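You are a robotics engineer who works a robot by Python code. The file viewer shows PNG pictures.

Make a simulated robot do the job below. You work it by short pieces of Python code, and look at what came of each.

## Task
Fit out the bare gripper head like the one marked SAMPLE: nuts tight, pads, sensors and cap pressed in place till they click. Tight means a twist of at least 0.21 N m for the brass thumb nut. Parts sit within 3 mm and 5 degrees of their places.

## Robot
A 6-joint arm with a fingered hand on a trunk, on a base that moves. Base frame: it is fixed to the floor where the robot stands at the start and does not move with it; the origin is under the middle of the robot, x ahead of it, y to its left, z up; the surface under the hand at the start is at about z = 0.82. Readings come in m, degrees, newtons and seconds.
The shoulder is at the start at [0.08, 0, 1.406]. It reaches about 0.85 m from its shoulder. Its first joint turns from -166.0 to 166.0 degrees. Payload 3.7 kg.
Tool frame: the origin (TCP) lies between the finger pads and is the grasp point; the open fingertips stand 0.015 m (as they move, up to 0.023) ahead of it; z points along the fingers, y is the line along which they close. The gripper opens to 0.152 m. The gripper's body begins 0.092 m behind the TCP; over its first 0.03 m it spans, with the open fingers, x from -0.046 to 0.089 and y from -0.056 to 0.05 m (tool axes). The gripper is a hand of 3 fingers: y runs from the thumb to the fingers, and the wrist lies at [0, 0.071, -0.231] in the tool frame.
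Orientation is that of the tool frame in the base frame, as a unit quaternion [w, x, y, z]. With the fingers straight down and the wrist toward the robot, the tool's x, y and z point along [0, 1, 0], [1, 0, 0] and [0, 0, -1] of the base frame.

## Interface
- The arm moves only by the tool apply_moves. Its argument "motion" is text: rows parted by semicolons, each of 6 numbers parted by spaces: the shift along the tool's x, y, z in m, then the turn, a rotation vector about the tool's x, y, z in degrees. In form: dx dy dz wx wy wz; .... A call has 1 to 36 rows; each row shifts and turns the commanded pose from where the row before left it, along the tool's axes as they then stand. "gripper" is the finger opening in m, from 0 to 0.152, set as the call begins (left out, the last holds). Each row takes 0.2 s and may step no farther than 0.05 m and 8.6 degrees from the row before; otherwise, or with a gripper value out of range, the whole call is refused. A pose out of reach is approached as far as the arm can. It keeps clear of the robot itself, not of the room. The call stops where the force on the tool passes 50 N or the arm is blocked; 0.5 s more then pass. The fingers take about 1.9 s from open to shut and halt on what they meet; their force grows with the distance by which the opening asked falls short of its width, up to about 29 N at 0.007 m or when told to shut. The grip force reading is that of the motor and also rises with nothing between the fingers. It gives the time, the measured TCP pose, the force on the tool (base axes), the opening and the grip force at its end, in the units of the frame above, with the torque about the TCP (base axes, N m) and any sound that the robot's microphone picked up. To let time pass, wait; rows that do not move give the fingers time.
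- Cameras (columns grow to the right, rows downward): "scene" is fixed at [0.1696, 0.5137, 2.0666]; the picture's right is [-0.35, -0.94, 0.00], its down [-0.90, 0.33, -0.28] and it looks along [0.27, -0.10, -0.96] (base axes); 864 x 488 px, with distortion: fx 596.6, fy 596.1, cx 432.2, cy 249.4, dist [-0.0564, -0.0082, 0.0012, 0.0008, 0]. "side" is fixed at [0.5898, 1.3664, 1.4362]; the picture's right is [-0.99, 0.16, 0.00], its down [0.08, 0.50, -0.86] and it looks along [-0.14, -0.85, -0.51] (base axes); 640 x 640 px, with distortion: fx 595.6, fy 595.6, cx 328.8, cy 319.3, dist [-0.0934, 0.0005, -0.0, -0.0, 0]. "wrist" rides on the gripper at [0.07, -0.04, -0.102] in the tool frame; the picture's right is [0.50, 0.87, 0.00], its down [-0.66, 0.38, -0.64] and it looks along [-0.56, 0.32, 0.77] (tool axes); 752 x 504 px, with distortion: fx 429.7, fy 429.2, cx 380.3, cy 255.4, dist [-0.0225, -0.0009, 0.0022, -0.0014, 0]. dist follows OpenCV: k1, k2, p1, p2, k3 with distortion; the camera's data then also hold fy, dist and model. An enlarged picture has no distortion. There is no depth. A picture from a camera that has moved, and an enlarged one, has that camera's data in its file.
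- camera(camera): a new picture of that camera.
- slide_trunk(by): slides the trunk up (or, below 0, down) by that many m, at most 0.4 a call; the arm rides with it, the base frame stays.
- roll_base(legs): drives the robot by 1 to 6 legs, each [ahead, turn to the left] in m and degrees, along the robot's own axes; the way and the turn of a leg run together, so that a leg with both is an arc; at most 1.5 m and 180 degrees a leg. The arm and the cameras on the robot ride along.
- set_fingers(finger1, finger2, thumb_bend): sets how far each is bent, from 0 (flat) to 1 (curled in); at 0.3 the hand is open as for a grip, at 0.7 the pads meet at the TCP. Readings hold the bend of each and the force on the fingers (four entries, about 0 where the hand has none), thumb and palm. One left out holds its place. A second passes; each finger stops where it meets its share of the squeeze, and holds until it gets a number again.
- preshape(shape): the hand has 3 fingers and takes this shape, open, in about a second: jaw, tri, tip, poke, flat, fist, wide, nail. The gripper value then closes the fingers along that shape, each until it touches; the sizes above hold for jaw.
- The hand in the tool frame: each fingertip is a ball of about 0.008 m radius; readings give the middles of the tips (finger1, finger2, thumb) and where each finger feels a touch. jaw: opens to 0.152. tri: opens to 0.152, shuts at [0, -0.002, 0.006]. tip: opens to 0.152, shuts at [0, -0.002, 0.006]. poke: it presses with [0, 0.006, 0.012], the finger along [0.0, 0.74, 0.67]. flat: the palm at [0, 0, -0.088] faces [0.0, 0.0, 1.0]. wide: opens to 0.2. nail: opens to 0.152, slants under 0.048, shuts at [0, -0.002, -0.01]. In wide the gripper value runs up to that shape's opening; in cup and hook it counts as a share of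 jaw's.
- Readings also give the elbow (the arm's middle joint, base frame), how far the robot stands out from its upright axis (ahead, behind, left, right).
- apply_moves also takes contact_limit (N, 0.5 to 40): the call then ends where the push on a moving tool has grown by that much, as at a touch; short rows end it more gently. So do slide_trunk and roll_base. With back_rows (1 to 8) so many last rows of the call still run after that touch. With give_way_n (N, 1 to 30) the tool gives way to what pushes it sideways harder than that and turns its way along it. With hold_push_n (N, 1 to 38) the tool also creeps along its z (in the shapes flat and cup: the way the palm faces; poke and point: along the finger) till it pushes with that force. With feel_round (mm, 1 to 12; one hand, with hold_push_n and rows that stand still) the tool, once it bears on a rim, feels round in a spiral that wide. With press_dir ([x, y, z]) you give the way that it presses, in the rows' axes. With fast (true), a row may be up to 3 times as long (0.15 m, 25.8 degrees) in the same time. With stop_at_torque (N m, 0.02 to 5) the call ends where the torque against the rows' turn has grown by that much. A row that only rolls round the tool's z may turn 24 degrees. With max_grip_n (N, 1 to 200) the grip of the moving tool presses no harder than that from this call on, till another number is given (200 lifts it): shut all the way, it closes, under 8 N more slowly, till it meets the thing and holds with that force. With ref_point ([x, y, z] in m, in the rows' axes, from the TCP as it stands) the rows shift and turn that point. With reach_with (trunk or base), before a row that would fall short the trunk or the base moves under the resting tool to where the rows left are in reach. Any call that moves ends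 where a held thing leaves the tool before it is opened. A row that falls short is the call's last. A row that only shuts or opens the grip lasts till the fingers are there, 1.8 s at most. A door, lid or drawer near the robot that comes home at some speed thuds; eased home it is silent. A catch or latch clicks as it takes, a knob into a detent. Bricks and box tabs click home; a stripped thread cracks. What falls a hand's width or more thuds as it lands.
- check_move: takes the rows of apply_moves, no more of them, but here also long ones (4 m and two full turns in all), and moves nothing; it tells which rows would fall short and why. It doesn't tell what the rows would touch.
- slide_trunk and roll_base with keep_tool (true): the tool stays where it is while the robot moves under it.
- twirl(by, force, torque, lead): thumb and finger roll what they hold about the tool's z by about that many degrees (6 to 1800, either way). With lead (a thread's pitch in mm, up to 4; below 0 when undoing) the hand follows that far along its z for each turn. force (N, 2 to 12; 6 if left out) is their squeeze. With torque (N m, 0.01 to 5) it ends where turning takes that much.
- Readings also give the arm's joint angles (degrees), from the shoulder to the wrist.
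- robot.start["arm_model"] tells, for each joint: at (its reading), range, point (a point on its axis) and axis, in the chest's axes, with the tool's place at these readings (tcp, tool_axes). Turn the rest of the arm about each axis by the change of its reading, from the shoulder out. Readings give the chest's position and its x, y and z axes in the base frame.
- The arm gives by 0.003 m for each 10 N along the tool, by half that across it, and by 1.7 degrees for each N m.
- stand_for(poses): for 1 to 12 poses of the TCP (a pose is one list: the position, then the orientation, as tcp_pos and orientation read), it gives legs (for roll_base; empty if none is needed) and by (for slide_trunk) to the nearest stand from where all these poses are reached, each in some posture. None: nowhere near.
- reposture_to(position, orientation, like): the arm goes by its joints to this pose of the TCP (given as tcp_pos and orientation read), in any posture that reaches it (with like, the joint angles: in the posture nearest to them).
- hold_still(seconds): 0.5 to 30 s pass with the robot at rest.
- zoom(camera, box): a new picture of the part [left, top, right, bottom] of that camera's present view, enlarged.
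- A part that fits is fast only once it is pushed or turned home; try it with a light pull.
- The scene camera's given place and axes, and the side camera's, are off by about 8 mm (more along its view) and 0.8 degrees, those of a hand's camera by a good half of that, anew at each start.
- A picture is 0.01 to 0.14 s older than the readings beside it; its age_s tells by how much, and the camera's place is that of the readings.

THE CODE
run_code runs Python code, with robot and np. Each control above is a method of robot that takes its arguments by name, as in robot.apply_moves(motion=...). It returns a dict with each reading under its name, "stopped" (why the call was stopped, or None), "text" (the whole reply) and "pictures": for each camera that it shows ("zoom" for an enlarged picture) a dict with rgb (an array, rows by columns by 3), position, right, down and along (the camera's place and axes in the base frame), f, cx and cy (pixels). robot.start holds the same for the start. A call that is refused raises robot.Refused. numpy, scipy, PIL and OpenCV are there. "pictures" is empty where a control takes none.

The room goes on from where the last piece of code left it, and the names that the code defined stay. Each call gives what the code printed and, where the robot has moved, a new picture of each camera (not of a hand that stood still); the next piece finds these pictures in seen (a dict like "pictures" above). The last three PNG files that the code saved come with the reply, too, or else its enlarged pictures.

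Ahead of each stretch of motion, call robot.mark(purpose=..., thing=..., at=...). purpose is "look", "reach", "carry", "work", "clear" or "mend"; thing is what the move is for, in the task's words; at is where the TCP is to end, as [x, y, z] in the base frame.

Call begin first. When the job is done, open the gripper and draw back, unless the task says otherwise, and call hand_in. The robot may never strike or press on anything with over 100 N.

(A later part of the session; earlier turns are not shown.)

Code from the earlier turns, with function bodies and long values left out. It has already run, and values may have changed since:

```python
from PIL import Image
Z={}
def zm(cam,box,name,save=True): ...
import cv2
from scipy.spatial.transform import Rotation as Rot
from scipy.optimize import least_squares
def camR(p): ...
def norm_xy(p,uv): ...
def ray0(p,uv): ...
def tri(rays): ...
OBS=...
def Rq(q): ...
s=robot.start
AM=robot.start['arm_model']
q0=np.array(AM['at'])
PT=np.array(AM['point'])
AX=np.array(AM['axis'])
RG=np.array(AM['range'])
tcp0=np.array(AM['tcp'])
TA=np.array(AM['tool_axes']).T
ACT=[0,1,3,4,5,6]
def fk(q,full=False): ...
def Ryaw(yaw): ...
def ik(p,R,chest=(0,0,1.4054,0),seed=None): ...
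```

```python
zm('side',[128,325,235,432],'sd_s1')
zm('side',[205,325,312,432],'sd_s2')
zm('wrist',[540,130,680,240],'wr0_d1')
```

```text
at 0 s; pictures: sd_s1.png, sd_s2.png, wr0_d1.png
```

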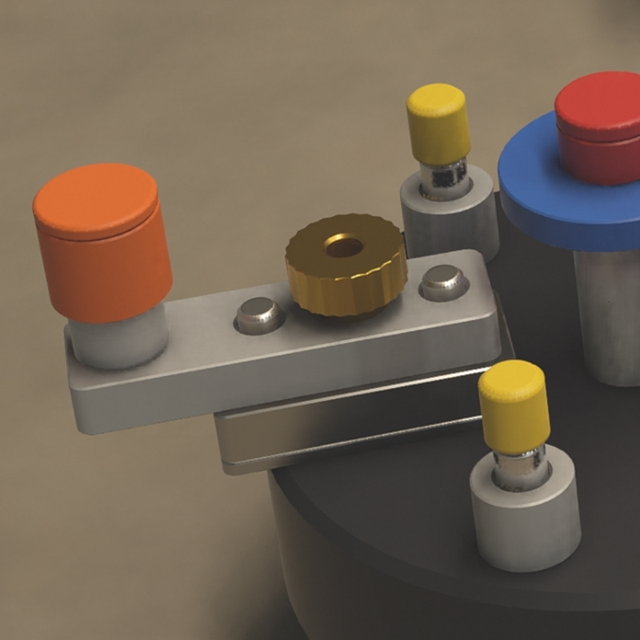

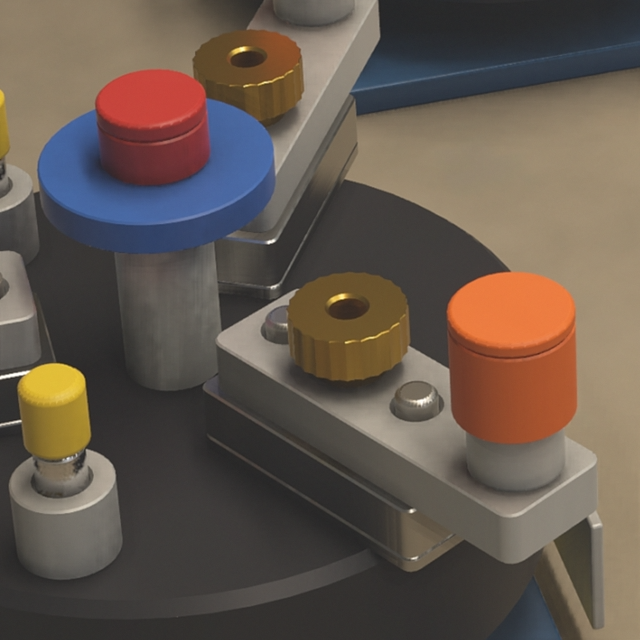

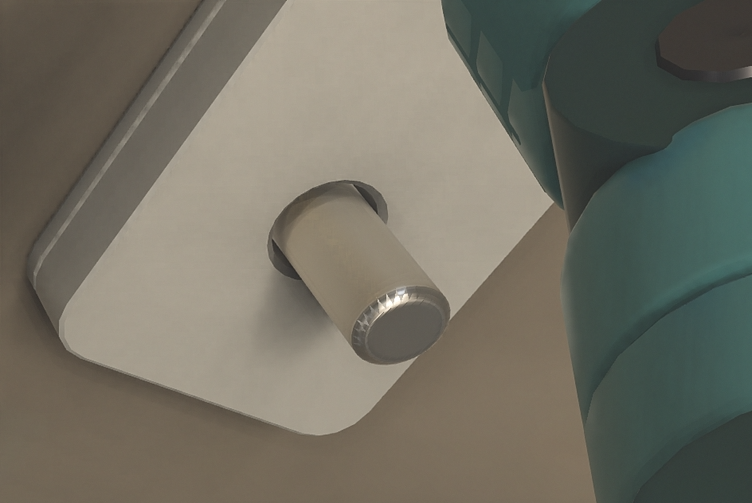

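```python
Z['wr0']=dict(robot.start['pictures']['wrist'],cam='wrist')
for n in ['wr0','wr0_d1']: Z[n]['pose']=0
OBS['d1']=[('sc_rk2',675,98),('sd_rack',260,167),('wr0_d1',404,331)]
OBS['d2']=[('sc_rk2',587,148),('sd_rack',276,202)]
OBS['d3']=[('sc_rk2',498,199),('sd_rack',293,240)]
OBS['d4']=[('sc_rk2',408.5,250.5),('sd_rack',311,280)]
OBS['d5']=[('sc_rk2',318.5,302),('sd_rack',330,321)]
OBS['d6']=[('sc_rk2',227.5,355),('sd_rack',349,365)]
OBS['r1']=[('sc_rk2',662,122),('wr0_d1',328,232)]
OBS['r6']=[('sc_rk2',221,377),('sd_rack',352,413)]
OBS['j1_pin']=[('sc_j1',485,205),('sd_j1',268,198)]
OBS['j1_h1']=[('sc_j1',286,337),('sd_j1',320,345)]
OBS['j1_h2']=[('sc_j1',334,309),('sd_j1',305,325)]
OBS['j1_h3']=[('sc_j1',381.5,281),('sd_j1',290,305)]
OBS['sm_padA']=[('sc_sample',286,66),('sd_s1',96,197)]
OBS['sm_nutA']=[('sc_sample',336,152),('sd_s1',344,246)]
OBS['sm_nutC']=[('sc_sample',326,332),('sd_s2',347,306)]
OBS['sm_padC']=[('sc_sample',263,400),('sd_s2',511,310)]
OBS['sm_cap']=[('sc_sample',377,224),('sd_s2',151,98)]
SAMEZ=[['A_out','A_in','B_in','B_out','C_in','C_out'],['A_stud','B_stud','C_stud'],['S1','S2'],['d1','d2','d3','d4','d5','d6'],['r1','r6'],['sen1','sen2'],['nut1','nut2','nut3'],['pad1','pad2','pad3'],['j1_pin','j2_pin','j3_pin'],['j1_h1','j1_h2','j1_h3','j2_h1','j2_h2','j3_h1','j3_h2','j3_h3'],['sm_padA','sm_padB','sm_padC'],['sm_nutA','sm_nutB','sm_nutC']]
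s=robot.start
ANCH={'f1':(np.array(s['tcp_pos'])+Rq(s['orientation'])@np.array(s['fingertips'][0]),0.0015),
      'th':(np.array(s['tcp_pos'])+Rq(s['orientation'])@np.array(s['fingertips'][2]),0.0015)}
CAMS=['scene','side','wrist']
CAL={c:np.zeros(6) for c in CAMS}; PNOISE={}; PTS={}
def truecam(p,cal=None,pn=None):
    d=(cal or CAL)[p['cam']]
    R=p.get('_R')
    if R is None: R=p['_R']=camR(p)
    o=np.array(p['position'])+R@d[:3]; R2=R@Rot.from_rotvec(d[3:]).as_matrix()
    pn=PNOISE if pn is None else pn
    if p['cam']=='wrist' and p.get('pose') in pn:
        e=pn[p['pose']]; o=o+e[:3]; R2=Rot.from_rotvec(e[3:]).as_matrix()@R2
    return o,R2
def ray(p,uv):
    if isinstance(p,str): p=Z[p]
    o,R=truecam(p);n=norm_xy(p,uv);d=R@np.array([n[0],n[1],1]);return o,d/np.linalg.norm(d)
def onz(p,uv,z):
    o,d=ray(p,uv);return o+d*(z-o[2])/d[2]
def proj(p,X):
    if isinstance(p,str): p=Z[p]
    o,R=truecam(p);c=(np.atleast_2d(X)-o)@R
    if p.get('dist') is not None:
        K=np.array([[p['f'],0,p['cx']],[0,p.get('fy',p['f']),p['cy']],[0,0,1]])
        r=cv2.projectPoints(c.reshape(-1,1,3),np.zeros(3),np.zeros(3),K,np.array(p['dist']))[0].reshape(-1,2)
    else: r=c[:,:2]/c[:,2:]*p['f']+[p['cx'],p['cy']]
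    return r if np.ndim(X)>1 else r[0]
def BA(verbose=True,sp=0.0005,sr=0.0015):
    names=list(OBS)
    poses=sorted({Z[o[0]]['pose'] for v in OBS.values() for o in v if Z[o[0]]['cam']=='wrist'})
    for k in names:
        if k not in PTS: PTS[k]=tri([ray(o[0],o[1:3]) for o in OBS[k]])[0] if len(OBS[k])>1 else ANCH[k][0]
    x0=np.concatenate([CAL[c] for c in CAMS]+[PNOISE.get(p,np.zeros(6)) for p in poses]+[PTS[k] for k in names])
    imgs=sorted({o[0] for v in OBS.values() for o in v})
    ob=[(i,imgs.index(o[0]),norm_xy(Z[o[0]],o[1:3]),(o[3] if len(o)>3 else (3.0 if k in('f1','th') else 1.0 if Z[o[0]]['cam']!='wrist' else max(0.7,Z[o[0]]['f']/1200)))/Z[o[0]]['f']) for i,k in enumerate(names) for o in OBS[k]]
    oi=np.array([o[0] for o in ob]);oj=np.array([o[1] for o in ob]);on=np.array([o[2] for o in ob]);os_=np.array([o[3] for o in ob])
    def unpack(x):
        cal={c:x[6*i:6*i+6] for i,c in enumerate(CAMS)}
        pn={p:x[18+6*i:24+6*i] for i,p in enumerate(poses)}
        return cal,pn,x[18+6*len(poses):].reshape(-1,3)
    def f(x):
        cal,pn,P=unpack(x)
        cs=[truecam(Z[n],cal,pn) for n in imgs]
        O=np.array([c[0] for c in cs])[oj];R=np.array([c[1] for c in cs])[oj]
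        c=np.einsum('ni,nij->nj',P[oi]-O,R)
        r=[((c[:,:2]/c[:,2:]-on)/os_[:,None]).ravel()]
        for cn in CAMS:
            k=0.55 if cn=='wrist' else 1
            r.append(cal[cn]/(np.array([.005,.005,.01,.01,.01,.01])*k))
        for p in poses: r.append(pn[p]/np.array([sp]*3+[sr]*3))
        for g in SAMEZ:
            z=np.array([P[names.index(k),2] for k in g if k in names]);r.append((z-z.mean())/0.0002)
        for k,(X,sg) in ANCH.items():
            if k in names: r.append((P[names.index(k)]-X)/sg)
        return np.concatenate(r)
    r=least_squares(f,x0,x_scale=0.001,loss='soft_l1',f_scale=2.0,max_nfev=40)
    cal,pn,P=unpack(r.x)
    CAL.update(cal);PNOISE.update(pn)
    for k,X in zip(names,P): PTS[k]=X.copy()
    res=r.fun[:2*len(ob)].reshape(-1,2)
    if verbose:
        print('rms',np.sqrt((res**2).mean()))
        for c in CAMS: print(c,CAL[c][:3]*1000,np.degrees(CAL[c][3:]))
        for p in poses: print('pose',p,PNOISE[p][:3]*1000,np.degrees(PNOISE[p][3:]))
        for o,e in zip(ob,res):
            if np.abs(e).max()>2.5: print('  big',names[o[0]],imgs[o[1]],e)
BA()
for k,X in PTS.items(): print(k,X)
print(ANCH)
```

```text
Traceback (most recent call last):
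  File "code10", line 88, in <module>
    BA()
    ~~^^
  File "code10", line 51, in BA
    poses=sorted({Z[o[0]]['pose'] for v in OBS.values() for o in v if Z[o[0]]['cam']=='wrist'})
                                                                      ~~~~~~~^^^^^^^
KeyError: 'cam'
at 0 s; pictures: none, as the robot has not moved
```

```python
for n,p in Z.items():
    if 'cam' not in p: p['cam']='scene' if n.startswith('sc') else 'side'
BA()
for k,X in PTS.items(): print(k,X)
print(ANCH)
```

```text
rms 0.3265086958481695
scene [  2.2977  -0.1031 -18.8787] [ 0.1538 -0.1677  1.2445]
side [-1.7044 -0.4311 16.7242] [ 0.2349 -0.4344 -0.5486]
wrist [ 0.4268 -4.7593 -1.1586] [ 0.1095  0.0086 -0.1032]
pose 0 [-0.0364  0.0916 -0.0694] [0.0048 0.0078 0.0062]
A_out [0.5963 0.3188 0.9202]
A_in [0.5531 0.3113 0.9203]
A_stud [0.5743 0.3154 0.9436]
B_in [0.4946 0.263  0.9202]
B_out [0.4792 0.2217 0.9203]
B_stud [0.4869 0.2429 0.9436]
C_in [0.4817 0.3377 0.9203]
C_out [0.4538 0.3715 0.9202]
C_stud [0.4677 0.3546 0.9436]
S1 [0.5555 0.2491 0.9222]
S2 [0.5345 0.3714 0.9222]
post [0.5096 0.3043 0.9737]
spacer [0.5151 0.1367 0.8699]
disc [ 0.55   -0.0429  0.8278]
bolt [0.427  0.3626 0.8329]
d1 [ 0.6535 -0.0918  0.8538]
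d2 [ 0.6464 -0.0503  0.8539]
d3 [ 0.6393 -0.0089  0.8539]
d4 [0.6322 0.0325 0.8539]
d5 [0.625  0.0736 0.8539]
d6 [0.6179 0.115  0.8539]
sen1 [0.7097 0.0504 0.8697]
sen2 [0.7012 0.0997 0.8697]
nut1 [0.3374 0.3035 0.8356]
nut2 [0.3516 0.5527 0.8355]
nut3 [0.45   0.9113 0.8355]
pad1 [0.3073 0.3639 0.844 ]
pad2 [0.3544 0.4476 0.8439]
pad3 [0.3035 0.8602 0.8439]
cap [0.3584 0.8694 0.8337]
j2_pin [0.3935 0.6856 0.8698]
j2_h1 [0.361  0.6174 0.8321]
j2_h2 [0.3707 0.6375 0.8322]
j3_pin [0.2674 0.7383 0.8697]
j3_h1 [0.2872 0.6653 0.8322]
j3_h2 [0.2816 0.6863 0.8321]
j3_h3 [0.2758 0.7075 0.8322]
sm_cap [0.619  0.6351 0.9791]
sm_padA [0.7367 0.6559 0.9761]
sm_padB [0.5777 0.5242 0.976 ]
sm_padC [0.5426 0.7281 0.9762]
sm_nutA [0.6839 0.6473 0.9511]
sm_nutB [0.5962 0.575  0.9511]
sm_nutC [0.5771 0.6865 0.9512]
sm_sen1 [0.6644 0.5811 0.9495]
sm_sen2 [0.6436 0.703  0.9492]
sm_dAo [0.7058 0.6504 0.9373]
sm_dAi [0.6619 0.6429 0.9372]
sm_dCo [0.563  0.7035 0.9372]
f1 [ 0.5892 -0.0513  0.9165]
th [ 0.4606 -0.1258  0.9167]
r1 [ 0.654  -0.0919  0.8332]
r6 [0.6182 0.1144 0.8331]
j1_pin [ 0.4058 -0.0818  0.8697]
j1_h1 [ 0.3938 -0.0066  0.8322]
j1_h2 [ 0.3971 -0.0284  0.8322]
j1_h3 [ 0.4005 -0.0501  0.8322]
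{'f1': (array([ 0.5877, -0.0517,  0.9163]), 0.0015), 'th': (array([ 0.4616, -0.125 ,  0.9165]), 0.0015)}
at 0 s; pictures: none, as the robot has not moved
```

```python
s=robot.start
ST={'p':np.array(s['tcp_pos']),'R':Rq(s['orientation']),'last':s,'pose':0}
def yaw_of(R): return np.degrees(np.arctan2(R[1,1],R[0,1]))
ST['yaw']=yaw_of(ST['R'])
def curve(wps,vmax=0.04,wmax=8.2,rad=0.03,ramp=2.0,end_slow=0.3,start_slow=0.35):
    k=vmax/wmax
    W=[np.r_[ST['p'],ST['yaw']*k]]+[np.r_[w[0],(w[1])*k] for w in wps]
    pts=[W[0]]
    for i in range(1,len(W)-1):
        a,b,c=W[i-1],W[i],W[i+1]
        la,lc=np.linalg.norm(b-a),np.linalg.norm(c-b)
        if la<1e-9 or lc<1e-9: continue
        r=wps[i-1][2] if len(wps[i-1])>2 else rad
        p0=b+(a-b)/la*min(r,la*0.5);p1=b+(c-b)/lc*min(r,lc*0.5)
        for t in np.linspace(0,1,15): pts.append((1-t)**2*p0+2*t*(1-t)*b+t*t*p1)
    pts.append(W[-1]);pts=np.array(pts)
    d=np.diff(pts,axis=0);ds=np.maximum(np.linalg.norm(d[:,:3],axis=1),np.abs(d[:,3]))/vmax+1e-12
    S=np.r_[0,np.cumsum(ds)]
    N=1
    while True:
        i=np.arange(N);v=np.minimum(1,np.minimum(start_slow+i*(1-start_slow)/ramp,end_slow+(N-1-i)*(1-end_slow)/ramp))
        if v.sum()>=S[-1]: break
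        N+=1
    ss=np.cumsum(v)/v.sum()*S[-1]
    Q=np.array([np.interp(ss,S,pts[:,j]) for j in range(4)]).T
    return [(q[:3],q[3]/k) for q in Q]
TILT=[np.eye(3)]
def rows_of(poses):
    p,R=ST['p'].copy(),ST['R'].copy();rows=[]
    E=Rot.from_matrix(R@(TILT[0]@Ryaw(ST['yaw'])).T).as_rotvec()
    n=min(len(poses),3)
    for i,(pp,yw) in enumerate(poses):
        Rn=Rot.from_rotvec(E*max(0,1-(i+1)/n)).as_matrix()@TILT[0]@Ryaw(yw)
        rows.append(np.r_[R.T@(pp-p),np.degrees(Rot.from_matrix(R.T@Rn).as_rotvec())]);p,R=np.array(pp),Rn
    return rows,p,R
def txt(rows): return '; '.join(' '.join(f'{x:.6f}' for x in r) for r in rows)
def show(r):
    R=Rq(r['orientation']);tilt=np.degrees(R[:2,2])
    print(f"t={r['time_s']} pos={np.array(r['tcp_pos'])} d_cmd={(np.array(r['tcp_pos'])-ST['p'])*1000} yaw={yaw_of(R)%360:.2f} tilt={tilt.round(2)} F={r['ft_force']} T={r['torque']} w={r['width']} gf={r['finger_force']} ff={r['finger forces']} q={r['joint angles']} h={r['chest position'][2]} stop={r['stopped']}")
    known=set(robot.start.keys())
    extra=[l for l in r['text'].split('\n') if l.split(':')[0] not in known]
    if extra: print('   >>',extra)
def sync(r):
    ST['p']=np.array(r['tcp_pos']);ST['R']=Rq(r['orientation']);y=yaw_of(ST['R']);ST['yaw']+=((y-ST['yaw']+180)%360-180)
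LOG=[]
def run(poses,resync=False,**kw):
    rows,p,R=rows_of(poses)
    assert len(rows)<=36,len(rows)
    r=robot.apply_moves(motion=txt(rows),**kw)
    ST['p'],ST['R'],ST['yaw']=p,R,poses[-1][1];ST['last']=r;ST['pose']+=1
    show(r);LOG.append((p.copy(),poses[-1][1],{k:v for k,v in r.items() if k!='pictures'}))
    if r['stopped'] or resync: sync(r)
    return r
def chk(poses):
    rows,_,_=rows_of(poses);r=robot.check_move(motion=txt(rows[:36]));print(len(rows),'rows;',r['text'])
def zm(cam,box,name,save=True):
    r=robot.zoom(camera=cam,box=[float(b) for b in box])
    p=r['pictures']['zoom'];p['cam']=cam;p['pose']=ST['pose'];Z[name]=p
    if save: Image.fromarray(p['rgb']).save(name+'.png')
    return p
def shot(cam,name,save=False):
    p=robot.camera(camera=cam)['pictures'][cam];p['cam']=cam;p['pose']=ST['pose'];Z[name]=p
    if save: Image.fromarray(p['rgb']).save(name+'.png')
    return p
SZ={'scene':(864,488),'side':(640,640),'wrist':(752,504)}
def zat(cam,X,name,mag=6,save=True):
    p=shot(cam,'_tmp');u,v=proj(p,np.array(X,float));W,H=SZ[cam];w,h=W/mag/2,H/mag/2
    u=np.clip(u,w,W-w);v=np.clip(v,h,H-h)
    return zm(cam,[round(u-w),round(v-h),round(u+w),round(v+h)],name,save)
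# first path: wrist-space interpolation
d1=PTS['d1'];ye=150
w0=ST['p']+0.071*np.array([1,0,0]);w1=np.array([d1[0],d1[1],0.886])+0.071*np.array([np.cos(np.radians(ye)),np.sin(np.radians(ye)),0])
wp=[]
for t in np.linspace(0,1,7)[1:]:
    y=ye*t;w=w0+(w1-w0)*np.array([min(1,t*1.3),t,t*t]);wp.append((w-0.071*np.array([np.cos(np.radians(y)),np.sin(np.radians(y)),0]),y,0.1))
P1=curve(wp)
for p,y in P1[::3]: print(p,round(y))
chk(P1)
```

```text
[ 0.5459 -0.1271  0.9224] 3
[ 0.5483 -0.1422  0.9213] 24
[ 0.5598 -0.1544  0.9186] 48
[ 0.5793 -0.158   0.914 ] 71
[ 0.6026 -0.1505  0.9076] 95
[ 0.6263 -0.1313  0.8994] 119
[ 0.6472 -0.102   0.8894] 142
21 rows; every row is in reach
fingertips at the last pose, as now bent (base frame): [[0.581, -0.135, 0.881], [0.654, -0.008, 0.881], [0.726, -0.135, 0.881]]
at 0 s; pictures: scene, wrist, side
```

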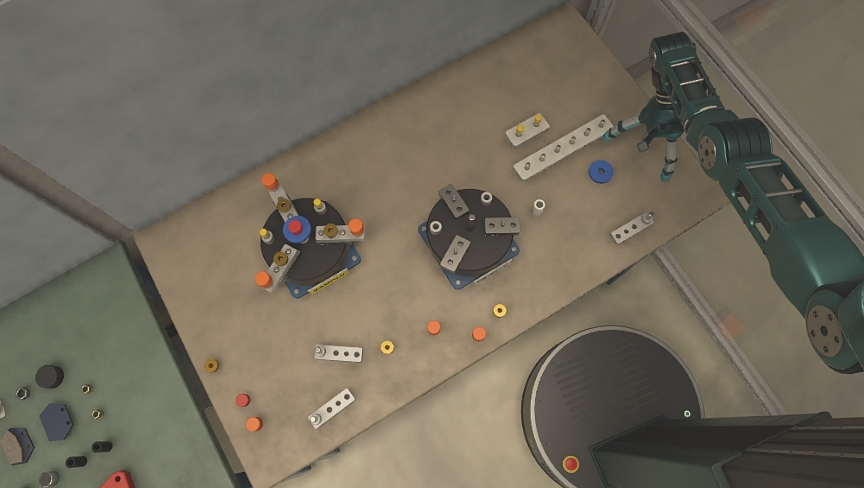

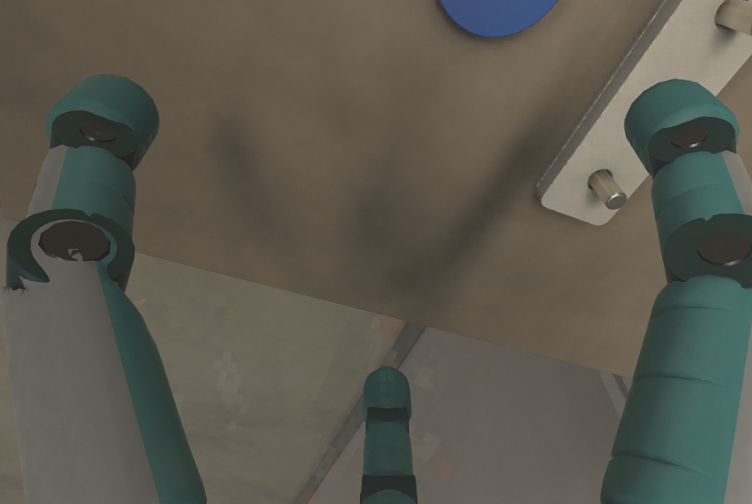

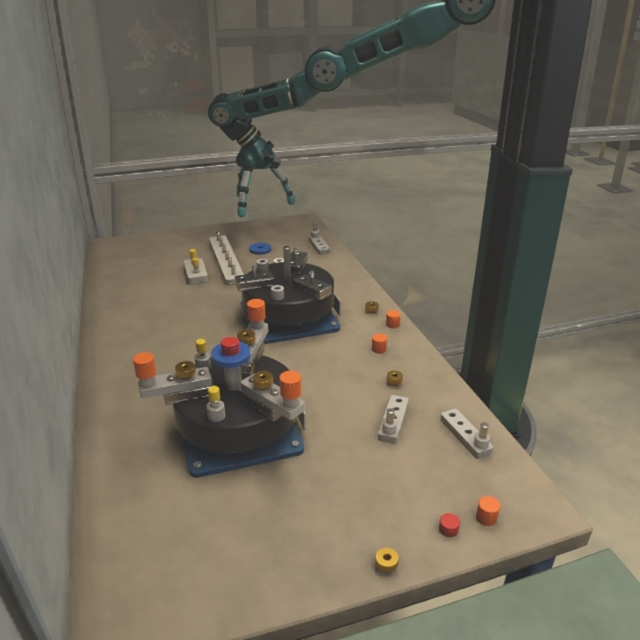

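```python
robot.mark(purpose='reach',thing='dowel 1',at=[float(d1[0]),float(d1[1]),0.846])
r=robot.preshape(shape='tip');show(r);print(r['fingertips'],r['bend'])
r=run(P1,gripper=0.026);print(r['fingertips'],r['bend'])
shot('wrist','wr1')
X=ST['p']+[0,0,-0.012]
zat('wrist',X,'wr1_z',3);zat('side',X,'sd1_z');zat('scene',X,'sc1_z')
```

```text
t=0.9 pos=[ 0.5458 -0.125   0.9225] d_cmd=[0. 0. 0.] yaw=0.00 tilt=[0. 0.] F=[0.2, -1.5, -0.4] T=[-0.03, 0.02, 0.01] w=0.152 gf=0.2 ff=[0.0, 0.0, 0.0, 0.0, 0.1, 0.0] q=[13.2, 57.1, 0.0, 19.2, -9.3, -115.2, -14.2] h=1.4054 stop=None
[[0.0733, 0.0419, 0.0062], [-0.0728, 0.0418, 0.006], [0.0, -0.0842, 0.006]] [0.3, 0.3, 0.3]
t=5.4 pos=[ 0.6541 -0.0931  0.8877] d_cmd=[ 0.6315 -1.3122  1.7   ] yaw=150.00 tilt=[-0.16  0.04] F=[-0.1, 0.9, 0.9] T=[-0.03, 0.02, 0.01] w=0.0257 gf=0.0 ff=[0.1, 0.0, 0.1, 0.1, 0.1, 0.0] q=[6.4, 43.7, 0.0, 39.7, -20.2, -47.9, -147.6] h=1.4054 stop=None
   >> ["joints allow a turn about the tool's z of: [20.0, -10.0]"]
[[0.0192, 0.0112, 0.006], [-0.0178, 0.011, 0.0053], [-0.0006, -0.0205, 0.0057]] [0.63, 0.63, 0.63]
at 5 s; pictures: scene, wrist, side, wr1_z.png, sd1_z.png, sc1_z.png
```

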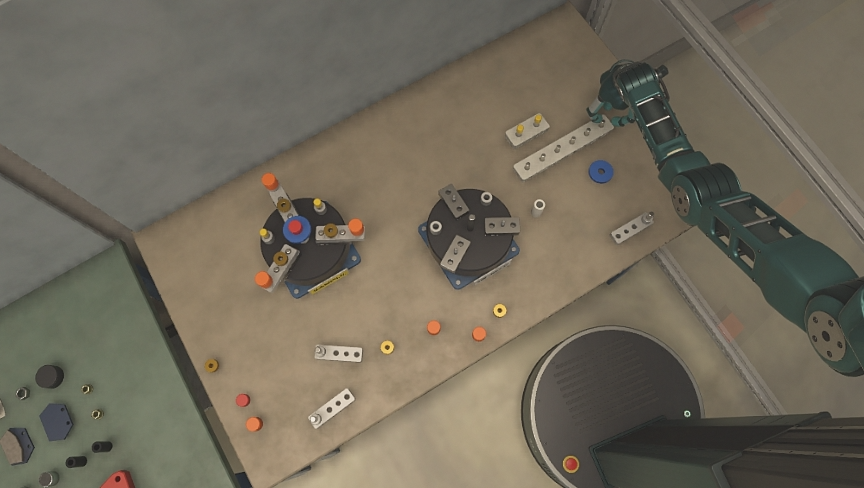

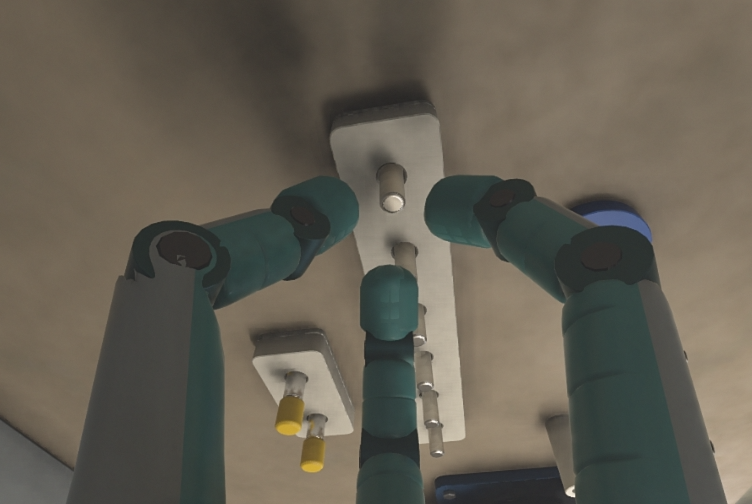

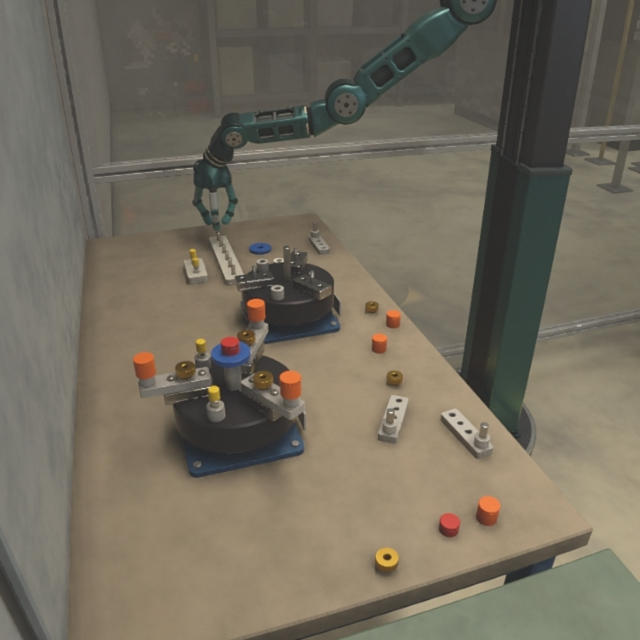

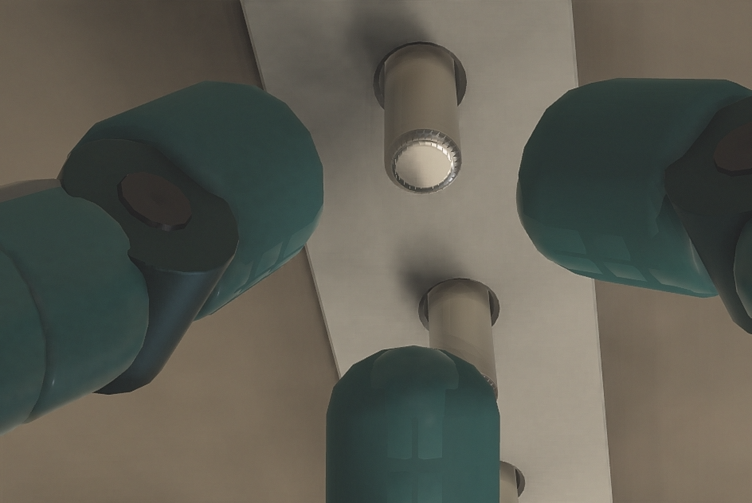

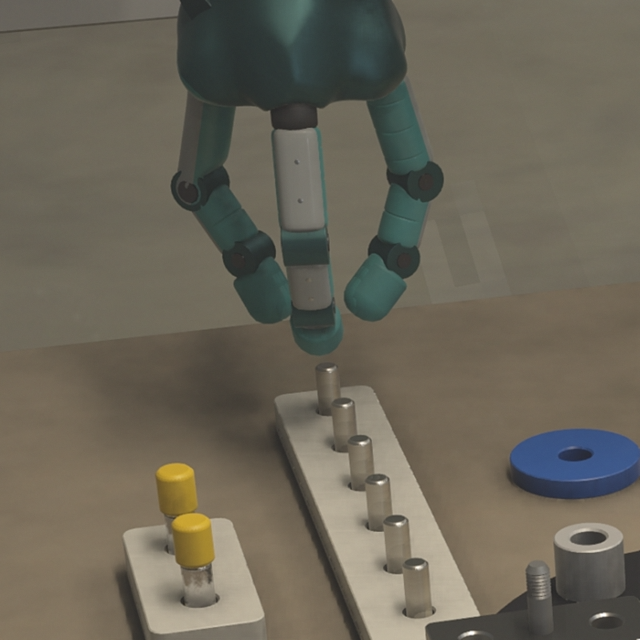

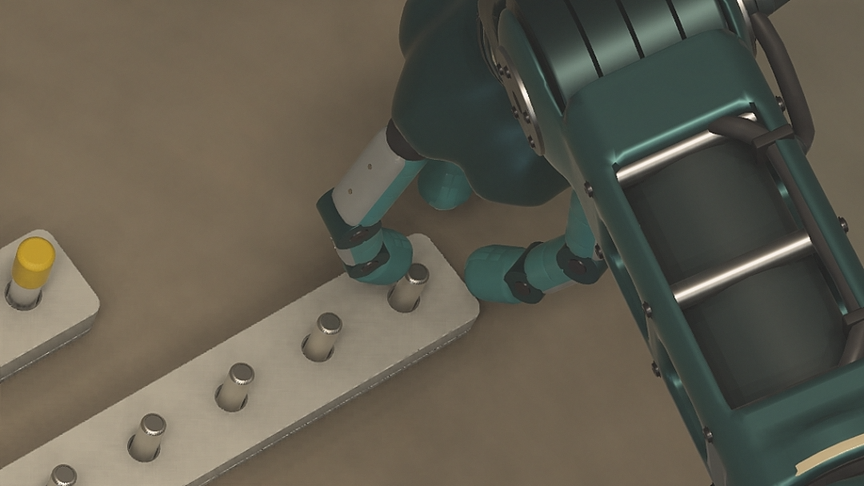

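```python
from PIL import ImageDraw
def overlay(name,pts=(),circles=(),out=None,spheres=(),lines=()):
    p=Z[name];S=2;im=Image.fromarray(p['rgb']);im=im.resize((im.width*S,im.height*S),Image.BICUBIC);d=ImageDraw.Draw(im)
    cv=lambda uv:(np.array(uv)+0.5)*S-0.5
    for X in pts:
        u,v=cv(proj(p,np.array(X)));d.line([u-7,v,u+7,v],fill=(255,0,0));d.line([u,v-7,u,v+7],fill=(255,0,0))
    t=np.linspace(0,2*np.pi,49)
    for c in circles:
        X,r=c[:2];uv=cv(proj(p,np.array(X)+r*np.c_[np.cos(t),np.sin(t),0*t]));d.line([tuple(a) for a in uv],fill=c[2] if len(c)>2 else (0,255,0))
    for X,r in spheres:
        o,_=truecam(p);w=np.array(X)-o;w/=np.linalg.norm(w);a=np.cross(w,[0,0,1.]);a/=np.linalg.norm(a);b=np.cross(w,a)
        uv=cv(proj(p,np.array(X)+r*(np.outer(np.cos(t),a)+np.outer(np.sin(t),b))));d.line([tuple(a) for a in uv],fill=(255,255,0))
    for L in lines:
        uv=cv(proj(p,np.array(L)));d.line([tuple(a) for a in uv],fill=(0,255,255))
    im.save((out or name+'_o')+'.png')
def tips(r=None):
    r=r or ST['last'];return [np.array(r['tcp_pos'])+Rq(r['orientation'])@np.array(t) for t in r['fingertips']]
zm('wrist',[260,340,490,494],'wr1_b')
overlay('wr1_z',pts=[PTS['d1'],PTS['r1']],spheres=[(t,0.010) for t in tips()])
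overlay('sd1_z',pts=[PTS['d1'],PTS['r1']],spheres=[(t,0.010) for t in tips()])
r=ST['last'];R=Rq(r['orientation'])
print(R.T@(Z['wr1']['position']-np.array(r['tcp_pos'])), R.T@camR(Z['wr1']))
s=robot.start;R=Rq(s['orientation']);print(R.T@(Z['wr0']['position']-np.array(s['tcp_pos'])), R.T@camR(Z['wr0']))
```

```text
[ 0.0698 -0.0388 -0.1023] [[ 0.5005 -0.6627 -0.557 ]
 [ 0.8657  0.3826  0.3226]
 [-0.0007 -0.6437  0.7653]]
[ 0.0676 -0.0399 -0.1022] [[ 0.4991 -0.6632 -0.5578]
 [ 0.8666  0.3828  0.3202]
 [ 0.0012 -0.6431  0.7658]]
at 5 s; pictures: wr1_b.png, wr1_z_o.png, sd1_z_o.png
```

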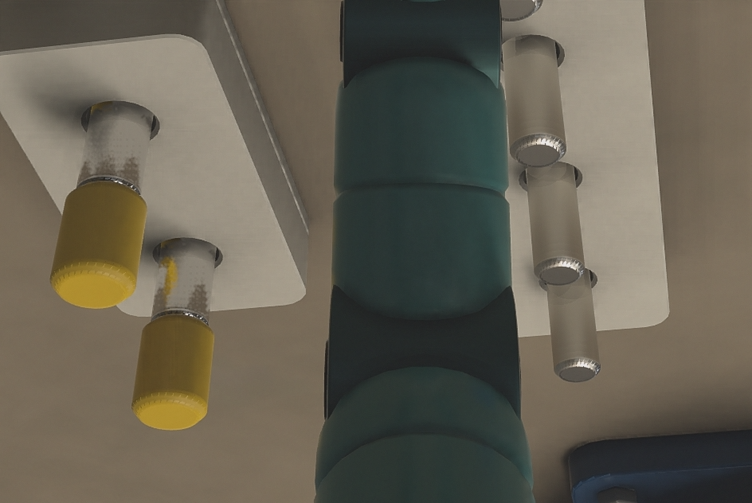

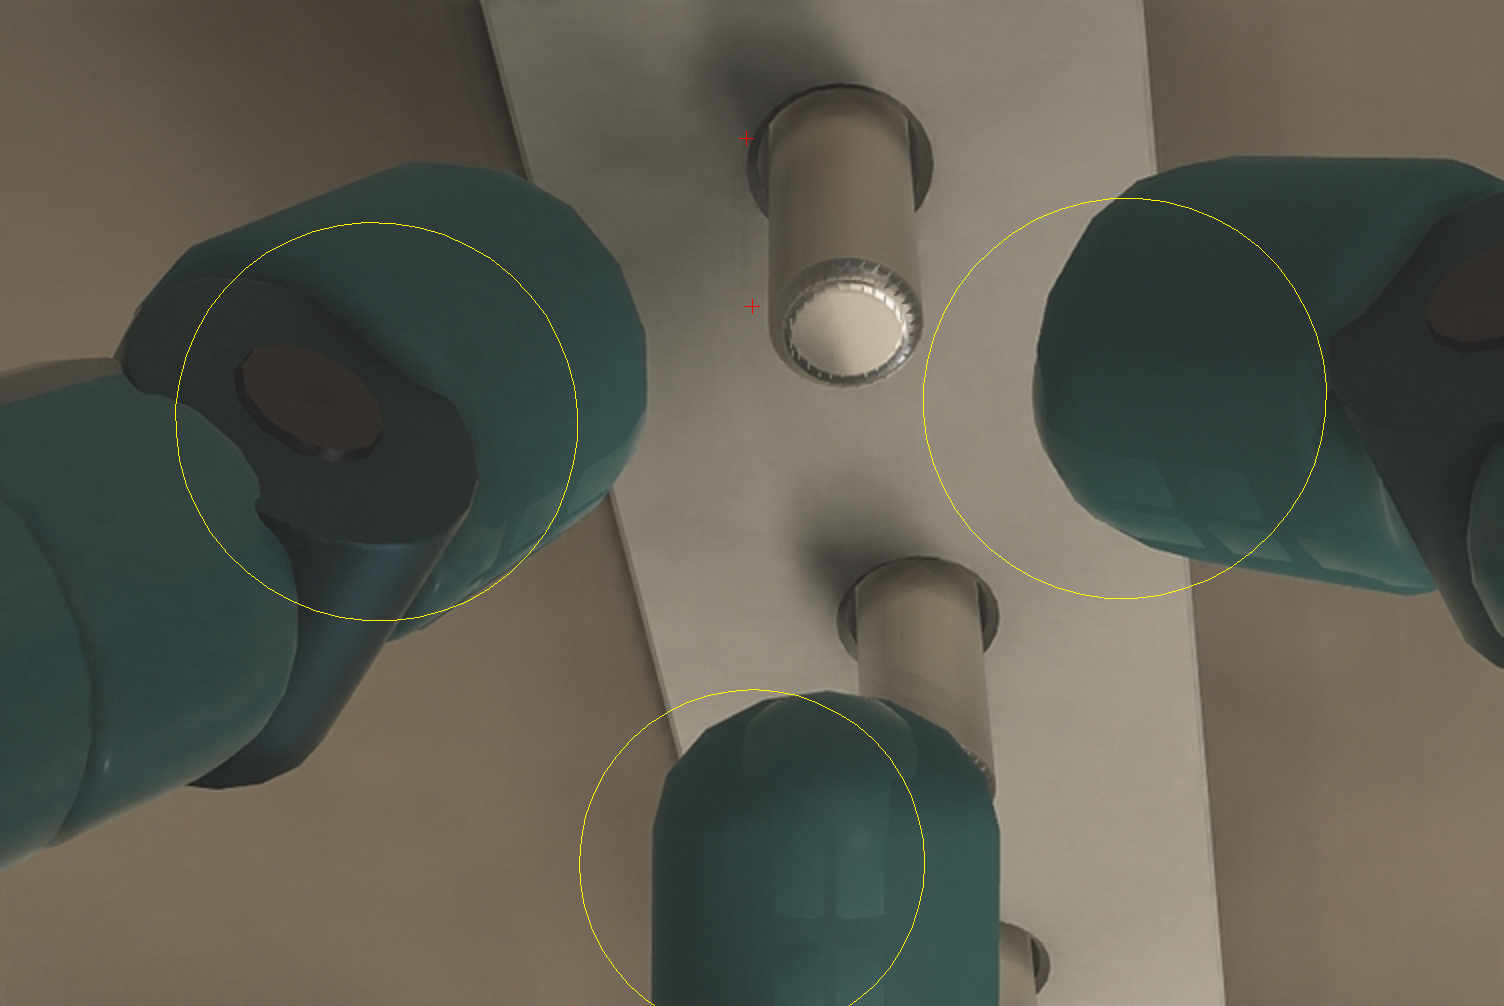

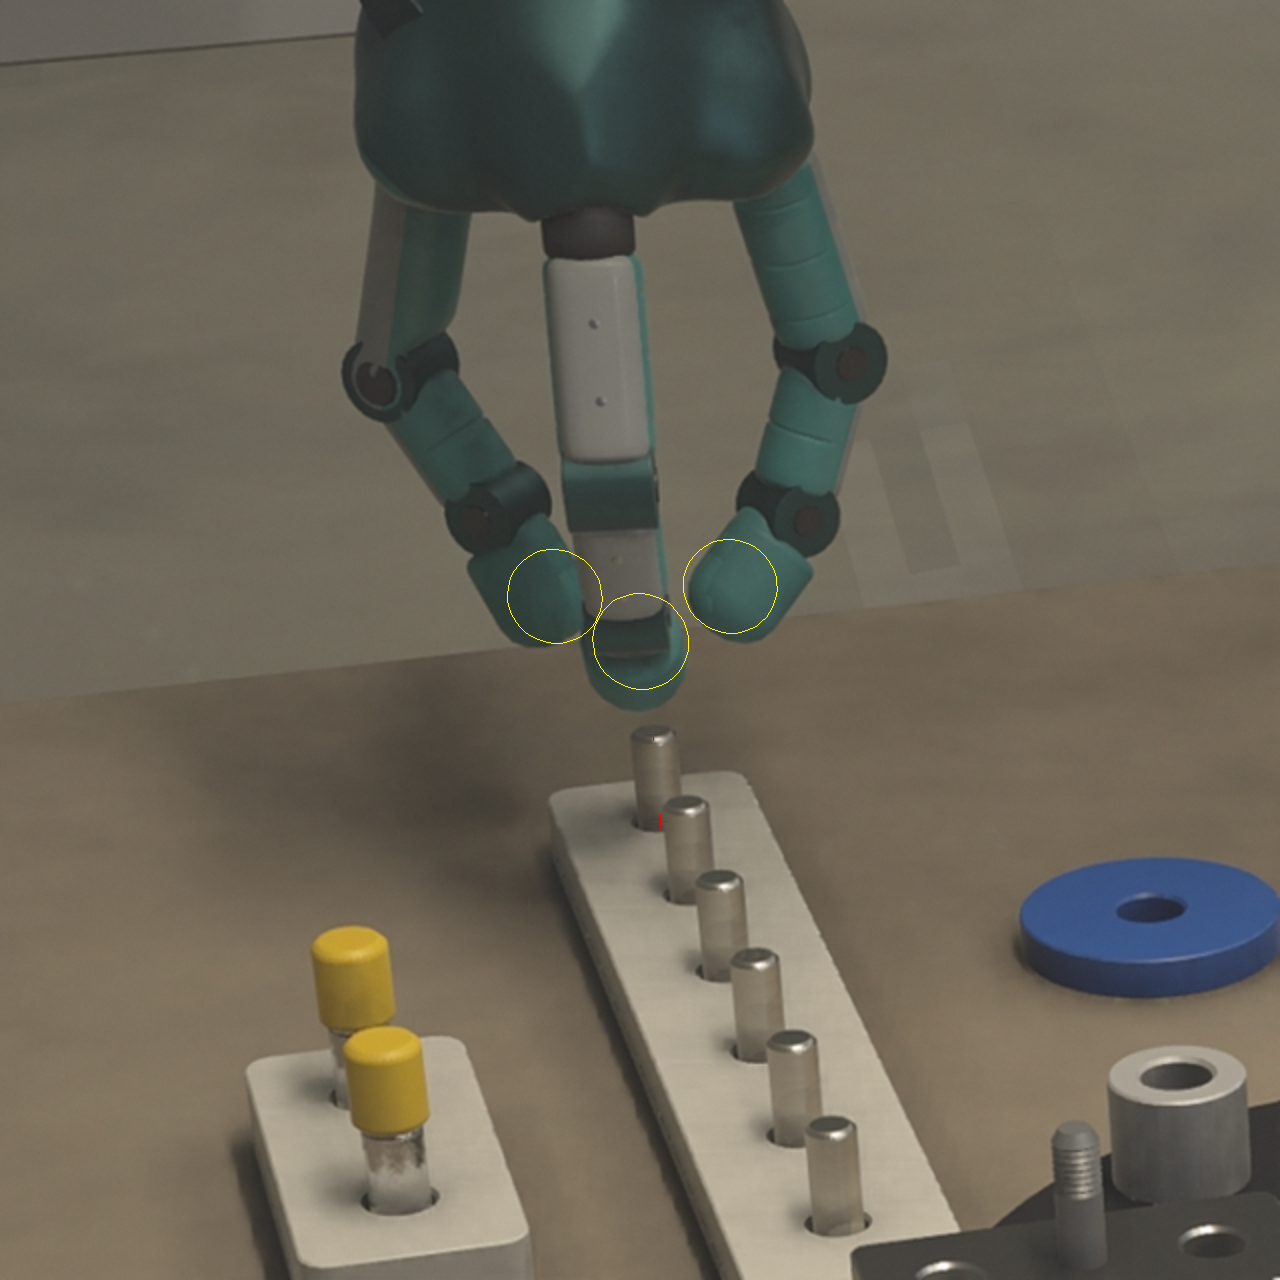

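```python
# pose table: id -> cmd pose, reading, segment
POSES={0:dict(cp=np.array(robot.start['tcp_pos']),cR=Rq(robot.start['orientation']),rp=np.array(robot.start['tcp_pos']),rR=Rq(robot.start['orientation']),seg=0),
       1:dict(cp=ST['p'].copy(),cR=ST['R'].copy(),rp=np.array(ST['last']['tcp_pos']),rR=Rq(ST['last']['orientation']),seg=0)}
ST['seg']=0
M0p=np.array([0.0695,-0.040,-0.102]); M0R=Ryaw(0).T@camR(Z['wr0'])
CAL['wrist']=np.zeros(6);PNOISE.clear();SEG={}
def toolpose(pid,pn=None):
    pn=PNOISE if pn is None else pn
    P=POSES[pid];e=pn.get(pid)
    if e is None: e=np.r_[SEG.get(P['seg'],np.zeros(3)),np.zeros(3)]
    return P['cp']+e[:3],Rot.from_rotvec(e[3:]).as_matrix()@P['cR']
def truecam(p,cal=None,pn=None):
    d=(cal or CAL)[p['cam']]
    if p['cam']=='wrist':
        tp,tR=toolpose(p['pose'],pn)
        return tp+tR@(M0p+d[:3]),tR@M0R@Rot.from_rotvec(d[3:]).as_matrix()
    R=p.get('_R')
    if R is None: R=p['_R']=camR(p)
    return np.array(p['position'])+R@d[:3],R@Rot.from_rotvec(d[3:]).as_matrix()
TOOLPTS={}   # name -> (pose id, point in tool frame, sigma)
DIST=[]
def BA(verbose=True,sp=0.0006,sr=0.003):
    names=list(OBS)
    poses=sorted({Z[o[0]]['pose'] for v in OBS.values() for o in v if Z[o[0]]['cam']=='wrist'}|{v[0] for v in TOOLPTS.values()})
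    segs=sorted({POSES[p]['seg'] for p in poses})
    for k in names:
        if k not in PTS:
            if k in TOOLPTS:
                tp,tR=toolpose(TOOLPTS[k][0]);PTS[k]=tp+tR@TOOLPTS[k][1]
            else: PTS[k]=tri([ray(o[0],o[1:3]) for o in OBS[k]])[0]
    x0=np.concatenate([CAL[c] for c in CAMS]+[PNOISE.get(p,np.zeros(6)) for p in poses]+[SEG.get(s_,np.zeros(3)) for s_ in segs]+[PTS[k] for k in names])
    imgs=sorted({o[0] for v in OBS.values() for o in v})
    ob=[(i,imgs.index(o[0]),norm_xy(Z[o[0]],o[1:3]),(o[3] if len(o)>3 else (3.0 if k in('f1','th') else 0.7 if Z[o[0]]['cam']!='wrist' else max(0.7,Z[o[0]]['f']/1200)))/Z[o[0]]['f']) for i,k in enumerate(names) for o in OBS[k]]
    oi=np.array([o[0] for o in ob]);oj=np.array([o[1] for o in ob]);on=np.array([o[2] for o in ob]);os_=np.array([o[3] for o in ob])
    n1=18+6*len(poses);n2=n1+3*len(segs);ix={k:i for i,k in enumerate(names)}
    def unpack(x):
        return {c:x[6*i:6*i+6] for i,c in enumerate(CAMS)},{p:x[18+6*i:24+6*i] for i,p in enumerate(poses)},{s_:x[n1+3*i:n1+3*i+3] for i,s_ in enumerate(segs)},x[n2:].reshape(-1,3)
    key=[(Z[n]['cam'],Z[n]['pose'] if Z[n]['cam']=='wrist' else 0) for n in imgs];uk=sorted(set(key));rep=[imgs[key.index(k)] for k in uk];oj2=np.array([uk.index(k) for k in key])[oj]
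    def f(x):
        cal,pn,sg,P=unpack(x)
        cs=[truecam(Z[n],cal,pn) for n in rep]
        O=np.array([c[0] for c in cs])[oj2];R=np.array([c[1] for c in cs])[oj2]
        c=np.einsum('ni,nij->nj',P[oi]-O,R)
        r=[((c[:,:2]/c[:,2:]-on)/os_[:,None]).ravel()]
        for cn in CAMS:
            r.append(cal[cn]/(np.array([.005,.005,.005,.008,.008,.008]) if cn=='wrist' else np.array([.006,.006,.015,.012,.012,.012])))
        for p in poses:
            Q=POSES[p];e=pn[p]
            r.append((e-np.r_[sg[Q['seg']],0,0,0])/np.array([sp]*3+[sr]*3))
            r.append((Q['cp']+e[:3]-Q['rp'])/0.0009)
            if 'rv' not in Q: Q['rv']=Rot.from_matrix(Q['rR']@Q['cR'].T).as_rotvec()
            r.append((e[3:]-Q['rv'])/0.003)
        for s_ in segs: r.append(sg[s_]/0.0015)
        for g in SAMEZ:
            z=np.array([P[ix[k],2] for k in g if k in ix]);r.append((z-z.mean())/0.0001)
        for k,(pid,X,s_) in TOOLPTS.items():
            tp,tR=toolpose(pid,pn);r.append((tR.T@(P[ix[k]]-tp)-X)/s_)
        for a,b,dd,s_ in DIST: r.append([(np.linalg.norm(P[ix[a]]-P[ix[b]])-dd)/s_])
        return np.concatenate(r)
    r=least_squares(f,x0,x_scale=0.001,loss='soft_l1',f_scale=2.0,max_nfev=25)
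    cal,pn,sg,P=unpack(r.x)
    CAL.update(cal);PNOISE.update(pn);SEG.update(sg)
    for k,X in zip(names,P): PTS[k]=X.copy()
    res=r.fun[:2*len(ob)].reshape(-1,2)
    if verbose:
        print('rms',np.sqrt((res**2).mean()))
        for c in CAMS: print(c,CAL[c][:3]*1000,np.degrees(CAL[c][3:]))
        for p in poses: print('pose',p,PNOISE[p][:3]*1000,np.degrees(PNOISE[p][3:]))
        print('seg',{k:v*1000 for k,v in SEG.items()})
        for o,e in zip(ob,res):
            if np.abs(e).max()>2.5: print('  big',names[o[0]],imgs[o[1]],e)
def record(r,contact=False):
    POSES[ST['pose']]=dict(cp=ST['p'].copy(),cR=ST['R'].copy(),rp=np.array(r['tcp_pos']),rR=Rq(r['orientation']),seg=ST['seg'])
def run(poses,resync=False,**kw):
    rows,p,R=rows_of(poses)
    assert len(rows)<=36,len(rows)
    r=robot.apply_moves(motion=txt(rows),**kw)
    ST['p'],ST['R'],ST['yaw']=p,R,poses[-1][1];ST['last']=r;ST['pose']+=1
    show(r);LOG.append((p.copy(),poses[-1][1],{k:v for k,v in r.items() if k!='pictures'}))
    if r['stopped'] or resync: sync(r);ST['seg']+=1
    record(r)
    return r
TOOLPTS['f1']=(0,np.array([0.073,0.042,0.006]),np.array([.0015,.0015,.003]));TOOLPTS['th']=(0,np.array([0,-0.084,0.006]),np.array([.0015,.0015,.003]))
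OBS['d1'].append(('wr1_z',423,165));OBS['r1'].append(('wr1_z',420,81))
OBS['d4'].append(('wr1_b',538,154));OBS['d5'].append(('wr1_b',560,273));OBS['d6'].append(('wr1_b',577,372))
OBS['sen1'].append(('wr1_b',93,288,2));OBS['sen2'].append(('wr1_b',169,414,2))
OBS['r2']=[('sc_rk2',575.5,172),('wr1_z',459,311)];SAMEZ[4].append('r2')
# finger centre seen in the wrist picture: midway between thumb and finger 1
OBS['mid1']=[('wr1_z',420.5,188,6)];TOOLPTS['mid1']=(1,np.array([0.0092,-0.0053,0.007]),np.array([.0004,.0004,.002]))
BA()
tp,tR=toolpose(1);print(tp,'d1',PTS['d1'],tR.T@(PTS['d1']-tp))
```

```text
rms 0.46536214024124267
scene [  5.0799  -0.8733 -16.1739] [ 0.1336 -0.2517  1.2581]
side [-2.1603 -2.2033 20.0843] [ 0.2257 -0.4104 -0.5705]
wrist [ 5.4143 -6.7752 -2.2387] [-0.3982 -0.001  -0.354 ]
pose 0 [ 0.16   -0.1287  0.4154] [-0.01   -0.0075  0.0079]
pose 1 [ 0.3779 -0.8274  0.9496] [0.0381 0.0637 0.0111]
seg {0: array([ 0.2489, -0.4388,  0.6295])}
[ 0.6538 -0.0926  0.8869] d1 [ 0.6526 -0.0907  0.8551] [-0.0011  0.002   0.0318]
at 5 s; pictures: none, as the robot has not moved
```

```python
def off():  # estimated (true - commanded) for the present pose
    return toolpose(ST['pose'])[0]-ST['p']
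tgt=np.array([PTS['d1'][0],PTS['d1'][1],PTS['d1'][2]+0.0005])-off()
r=run(curve([(np.r_[tgt[:2],0.872],150,0.008),(tgt,150)],vmax=0.012))
X=ST['p']+[0,0,-0.008]
zat('wrist',X,'wr2_z',3);zat('side',X,'sd2_z');zm('wrist',[230,380,600,504],'wr2_b');print(r['fingertips'])
```

```text
t=6.6 pos=[ 0.6531 -0.0904  0.8541] d_cmd=[ 0.854  -0.5375 -0.5843] yaw=149.85 tilt=[-0.06  0.1 ] F=[0.3, 0.3, 0.1] T=[-0.02, -0.01, -0.02] w=0.0257 gf=0.2 ff=[0.0, 0.1, 0.0, 0.1, 0.0, 0.1] q=[6.2, 49.3, 0.0, 20.4, -26.5, -35.3, -139.0] h=1.4054 stop=None
   >> ["joints allow a turn about the tool's z of: [0.0, -10.0]"]
[[0.0192, 0.0112, 0.006], [-0.0178, 0.011, 0.0053], [-0.0006, -0.0205, 0.0057]]
at 7 s; pictures: scene, wrist, side, wr2_z.png, sd2_z.png, wr2_b.png
```

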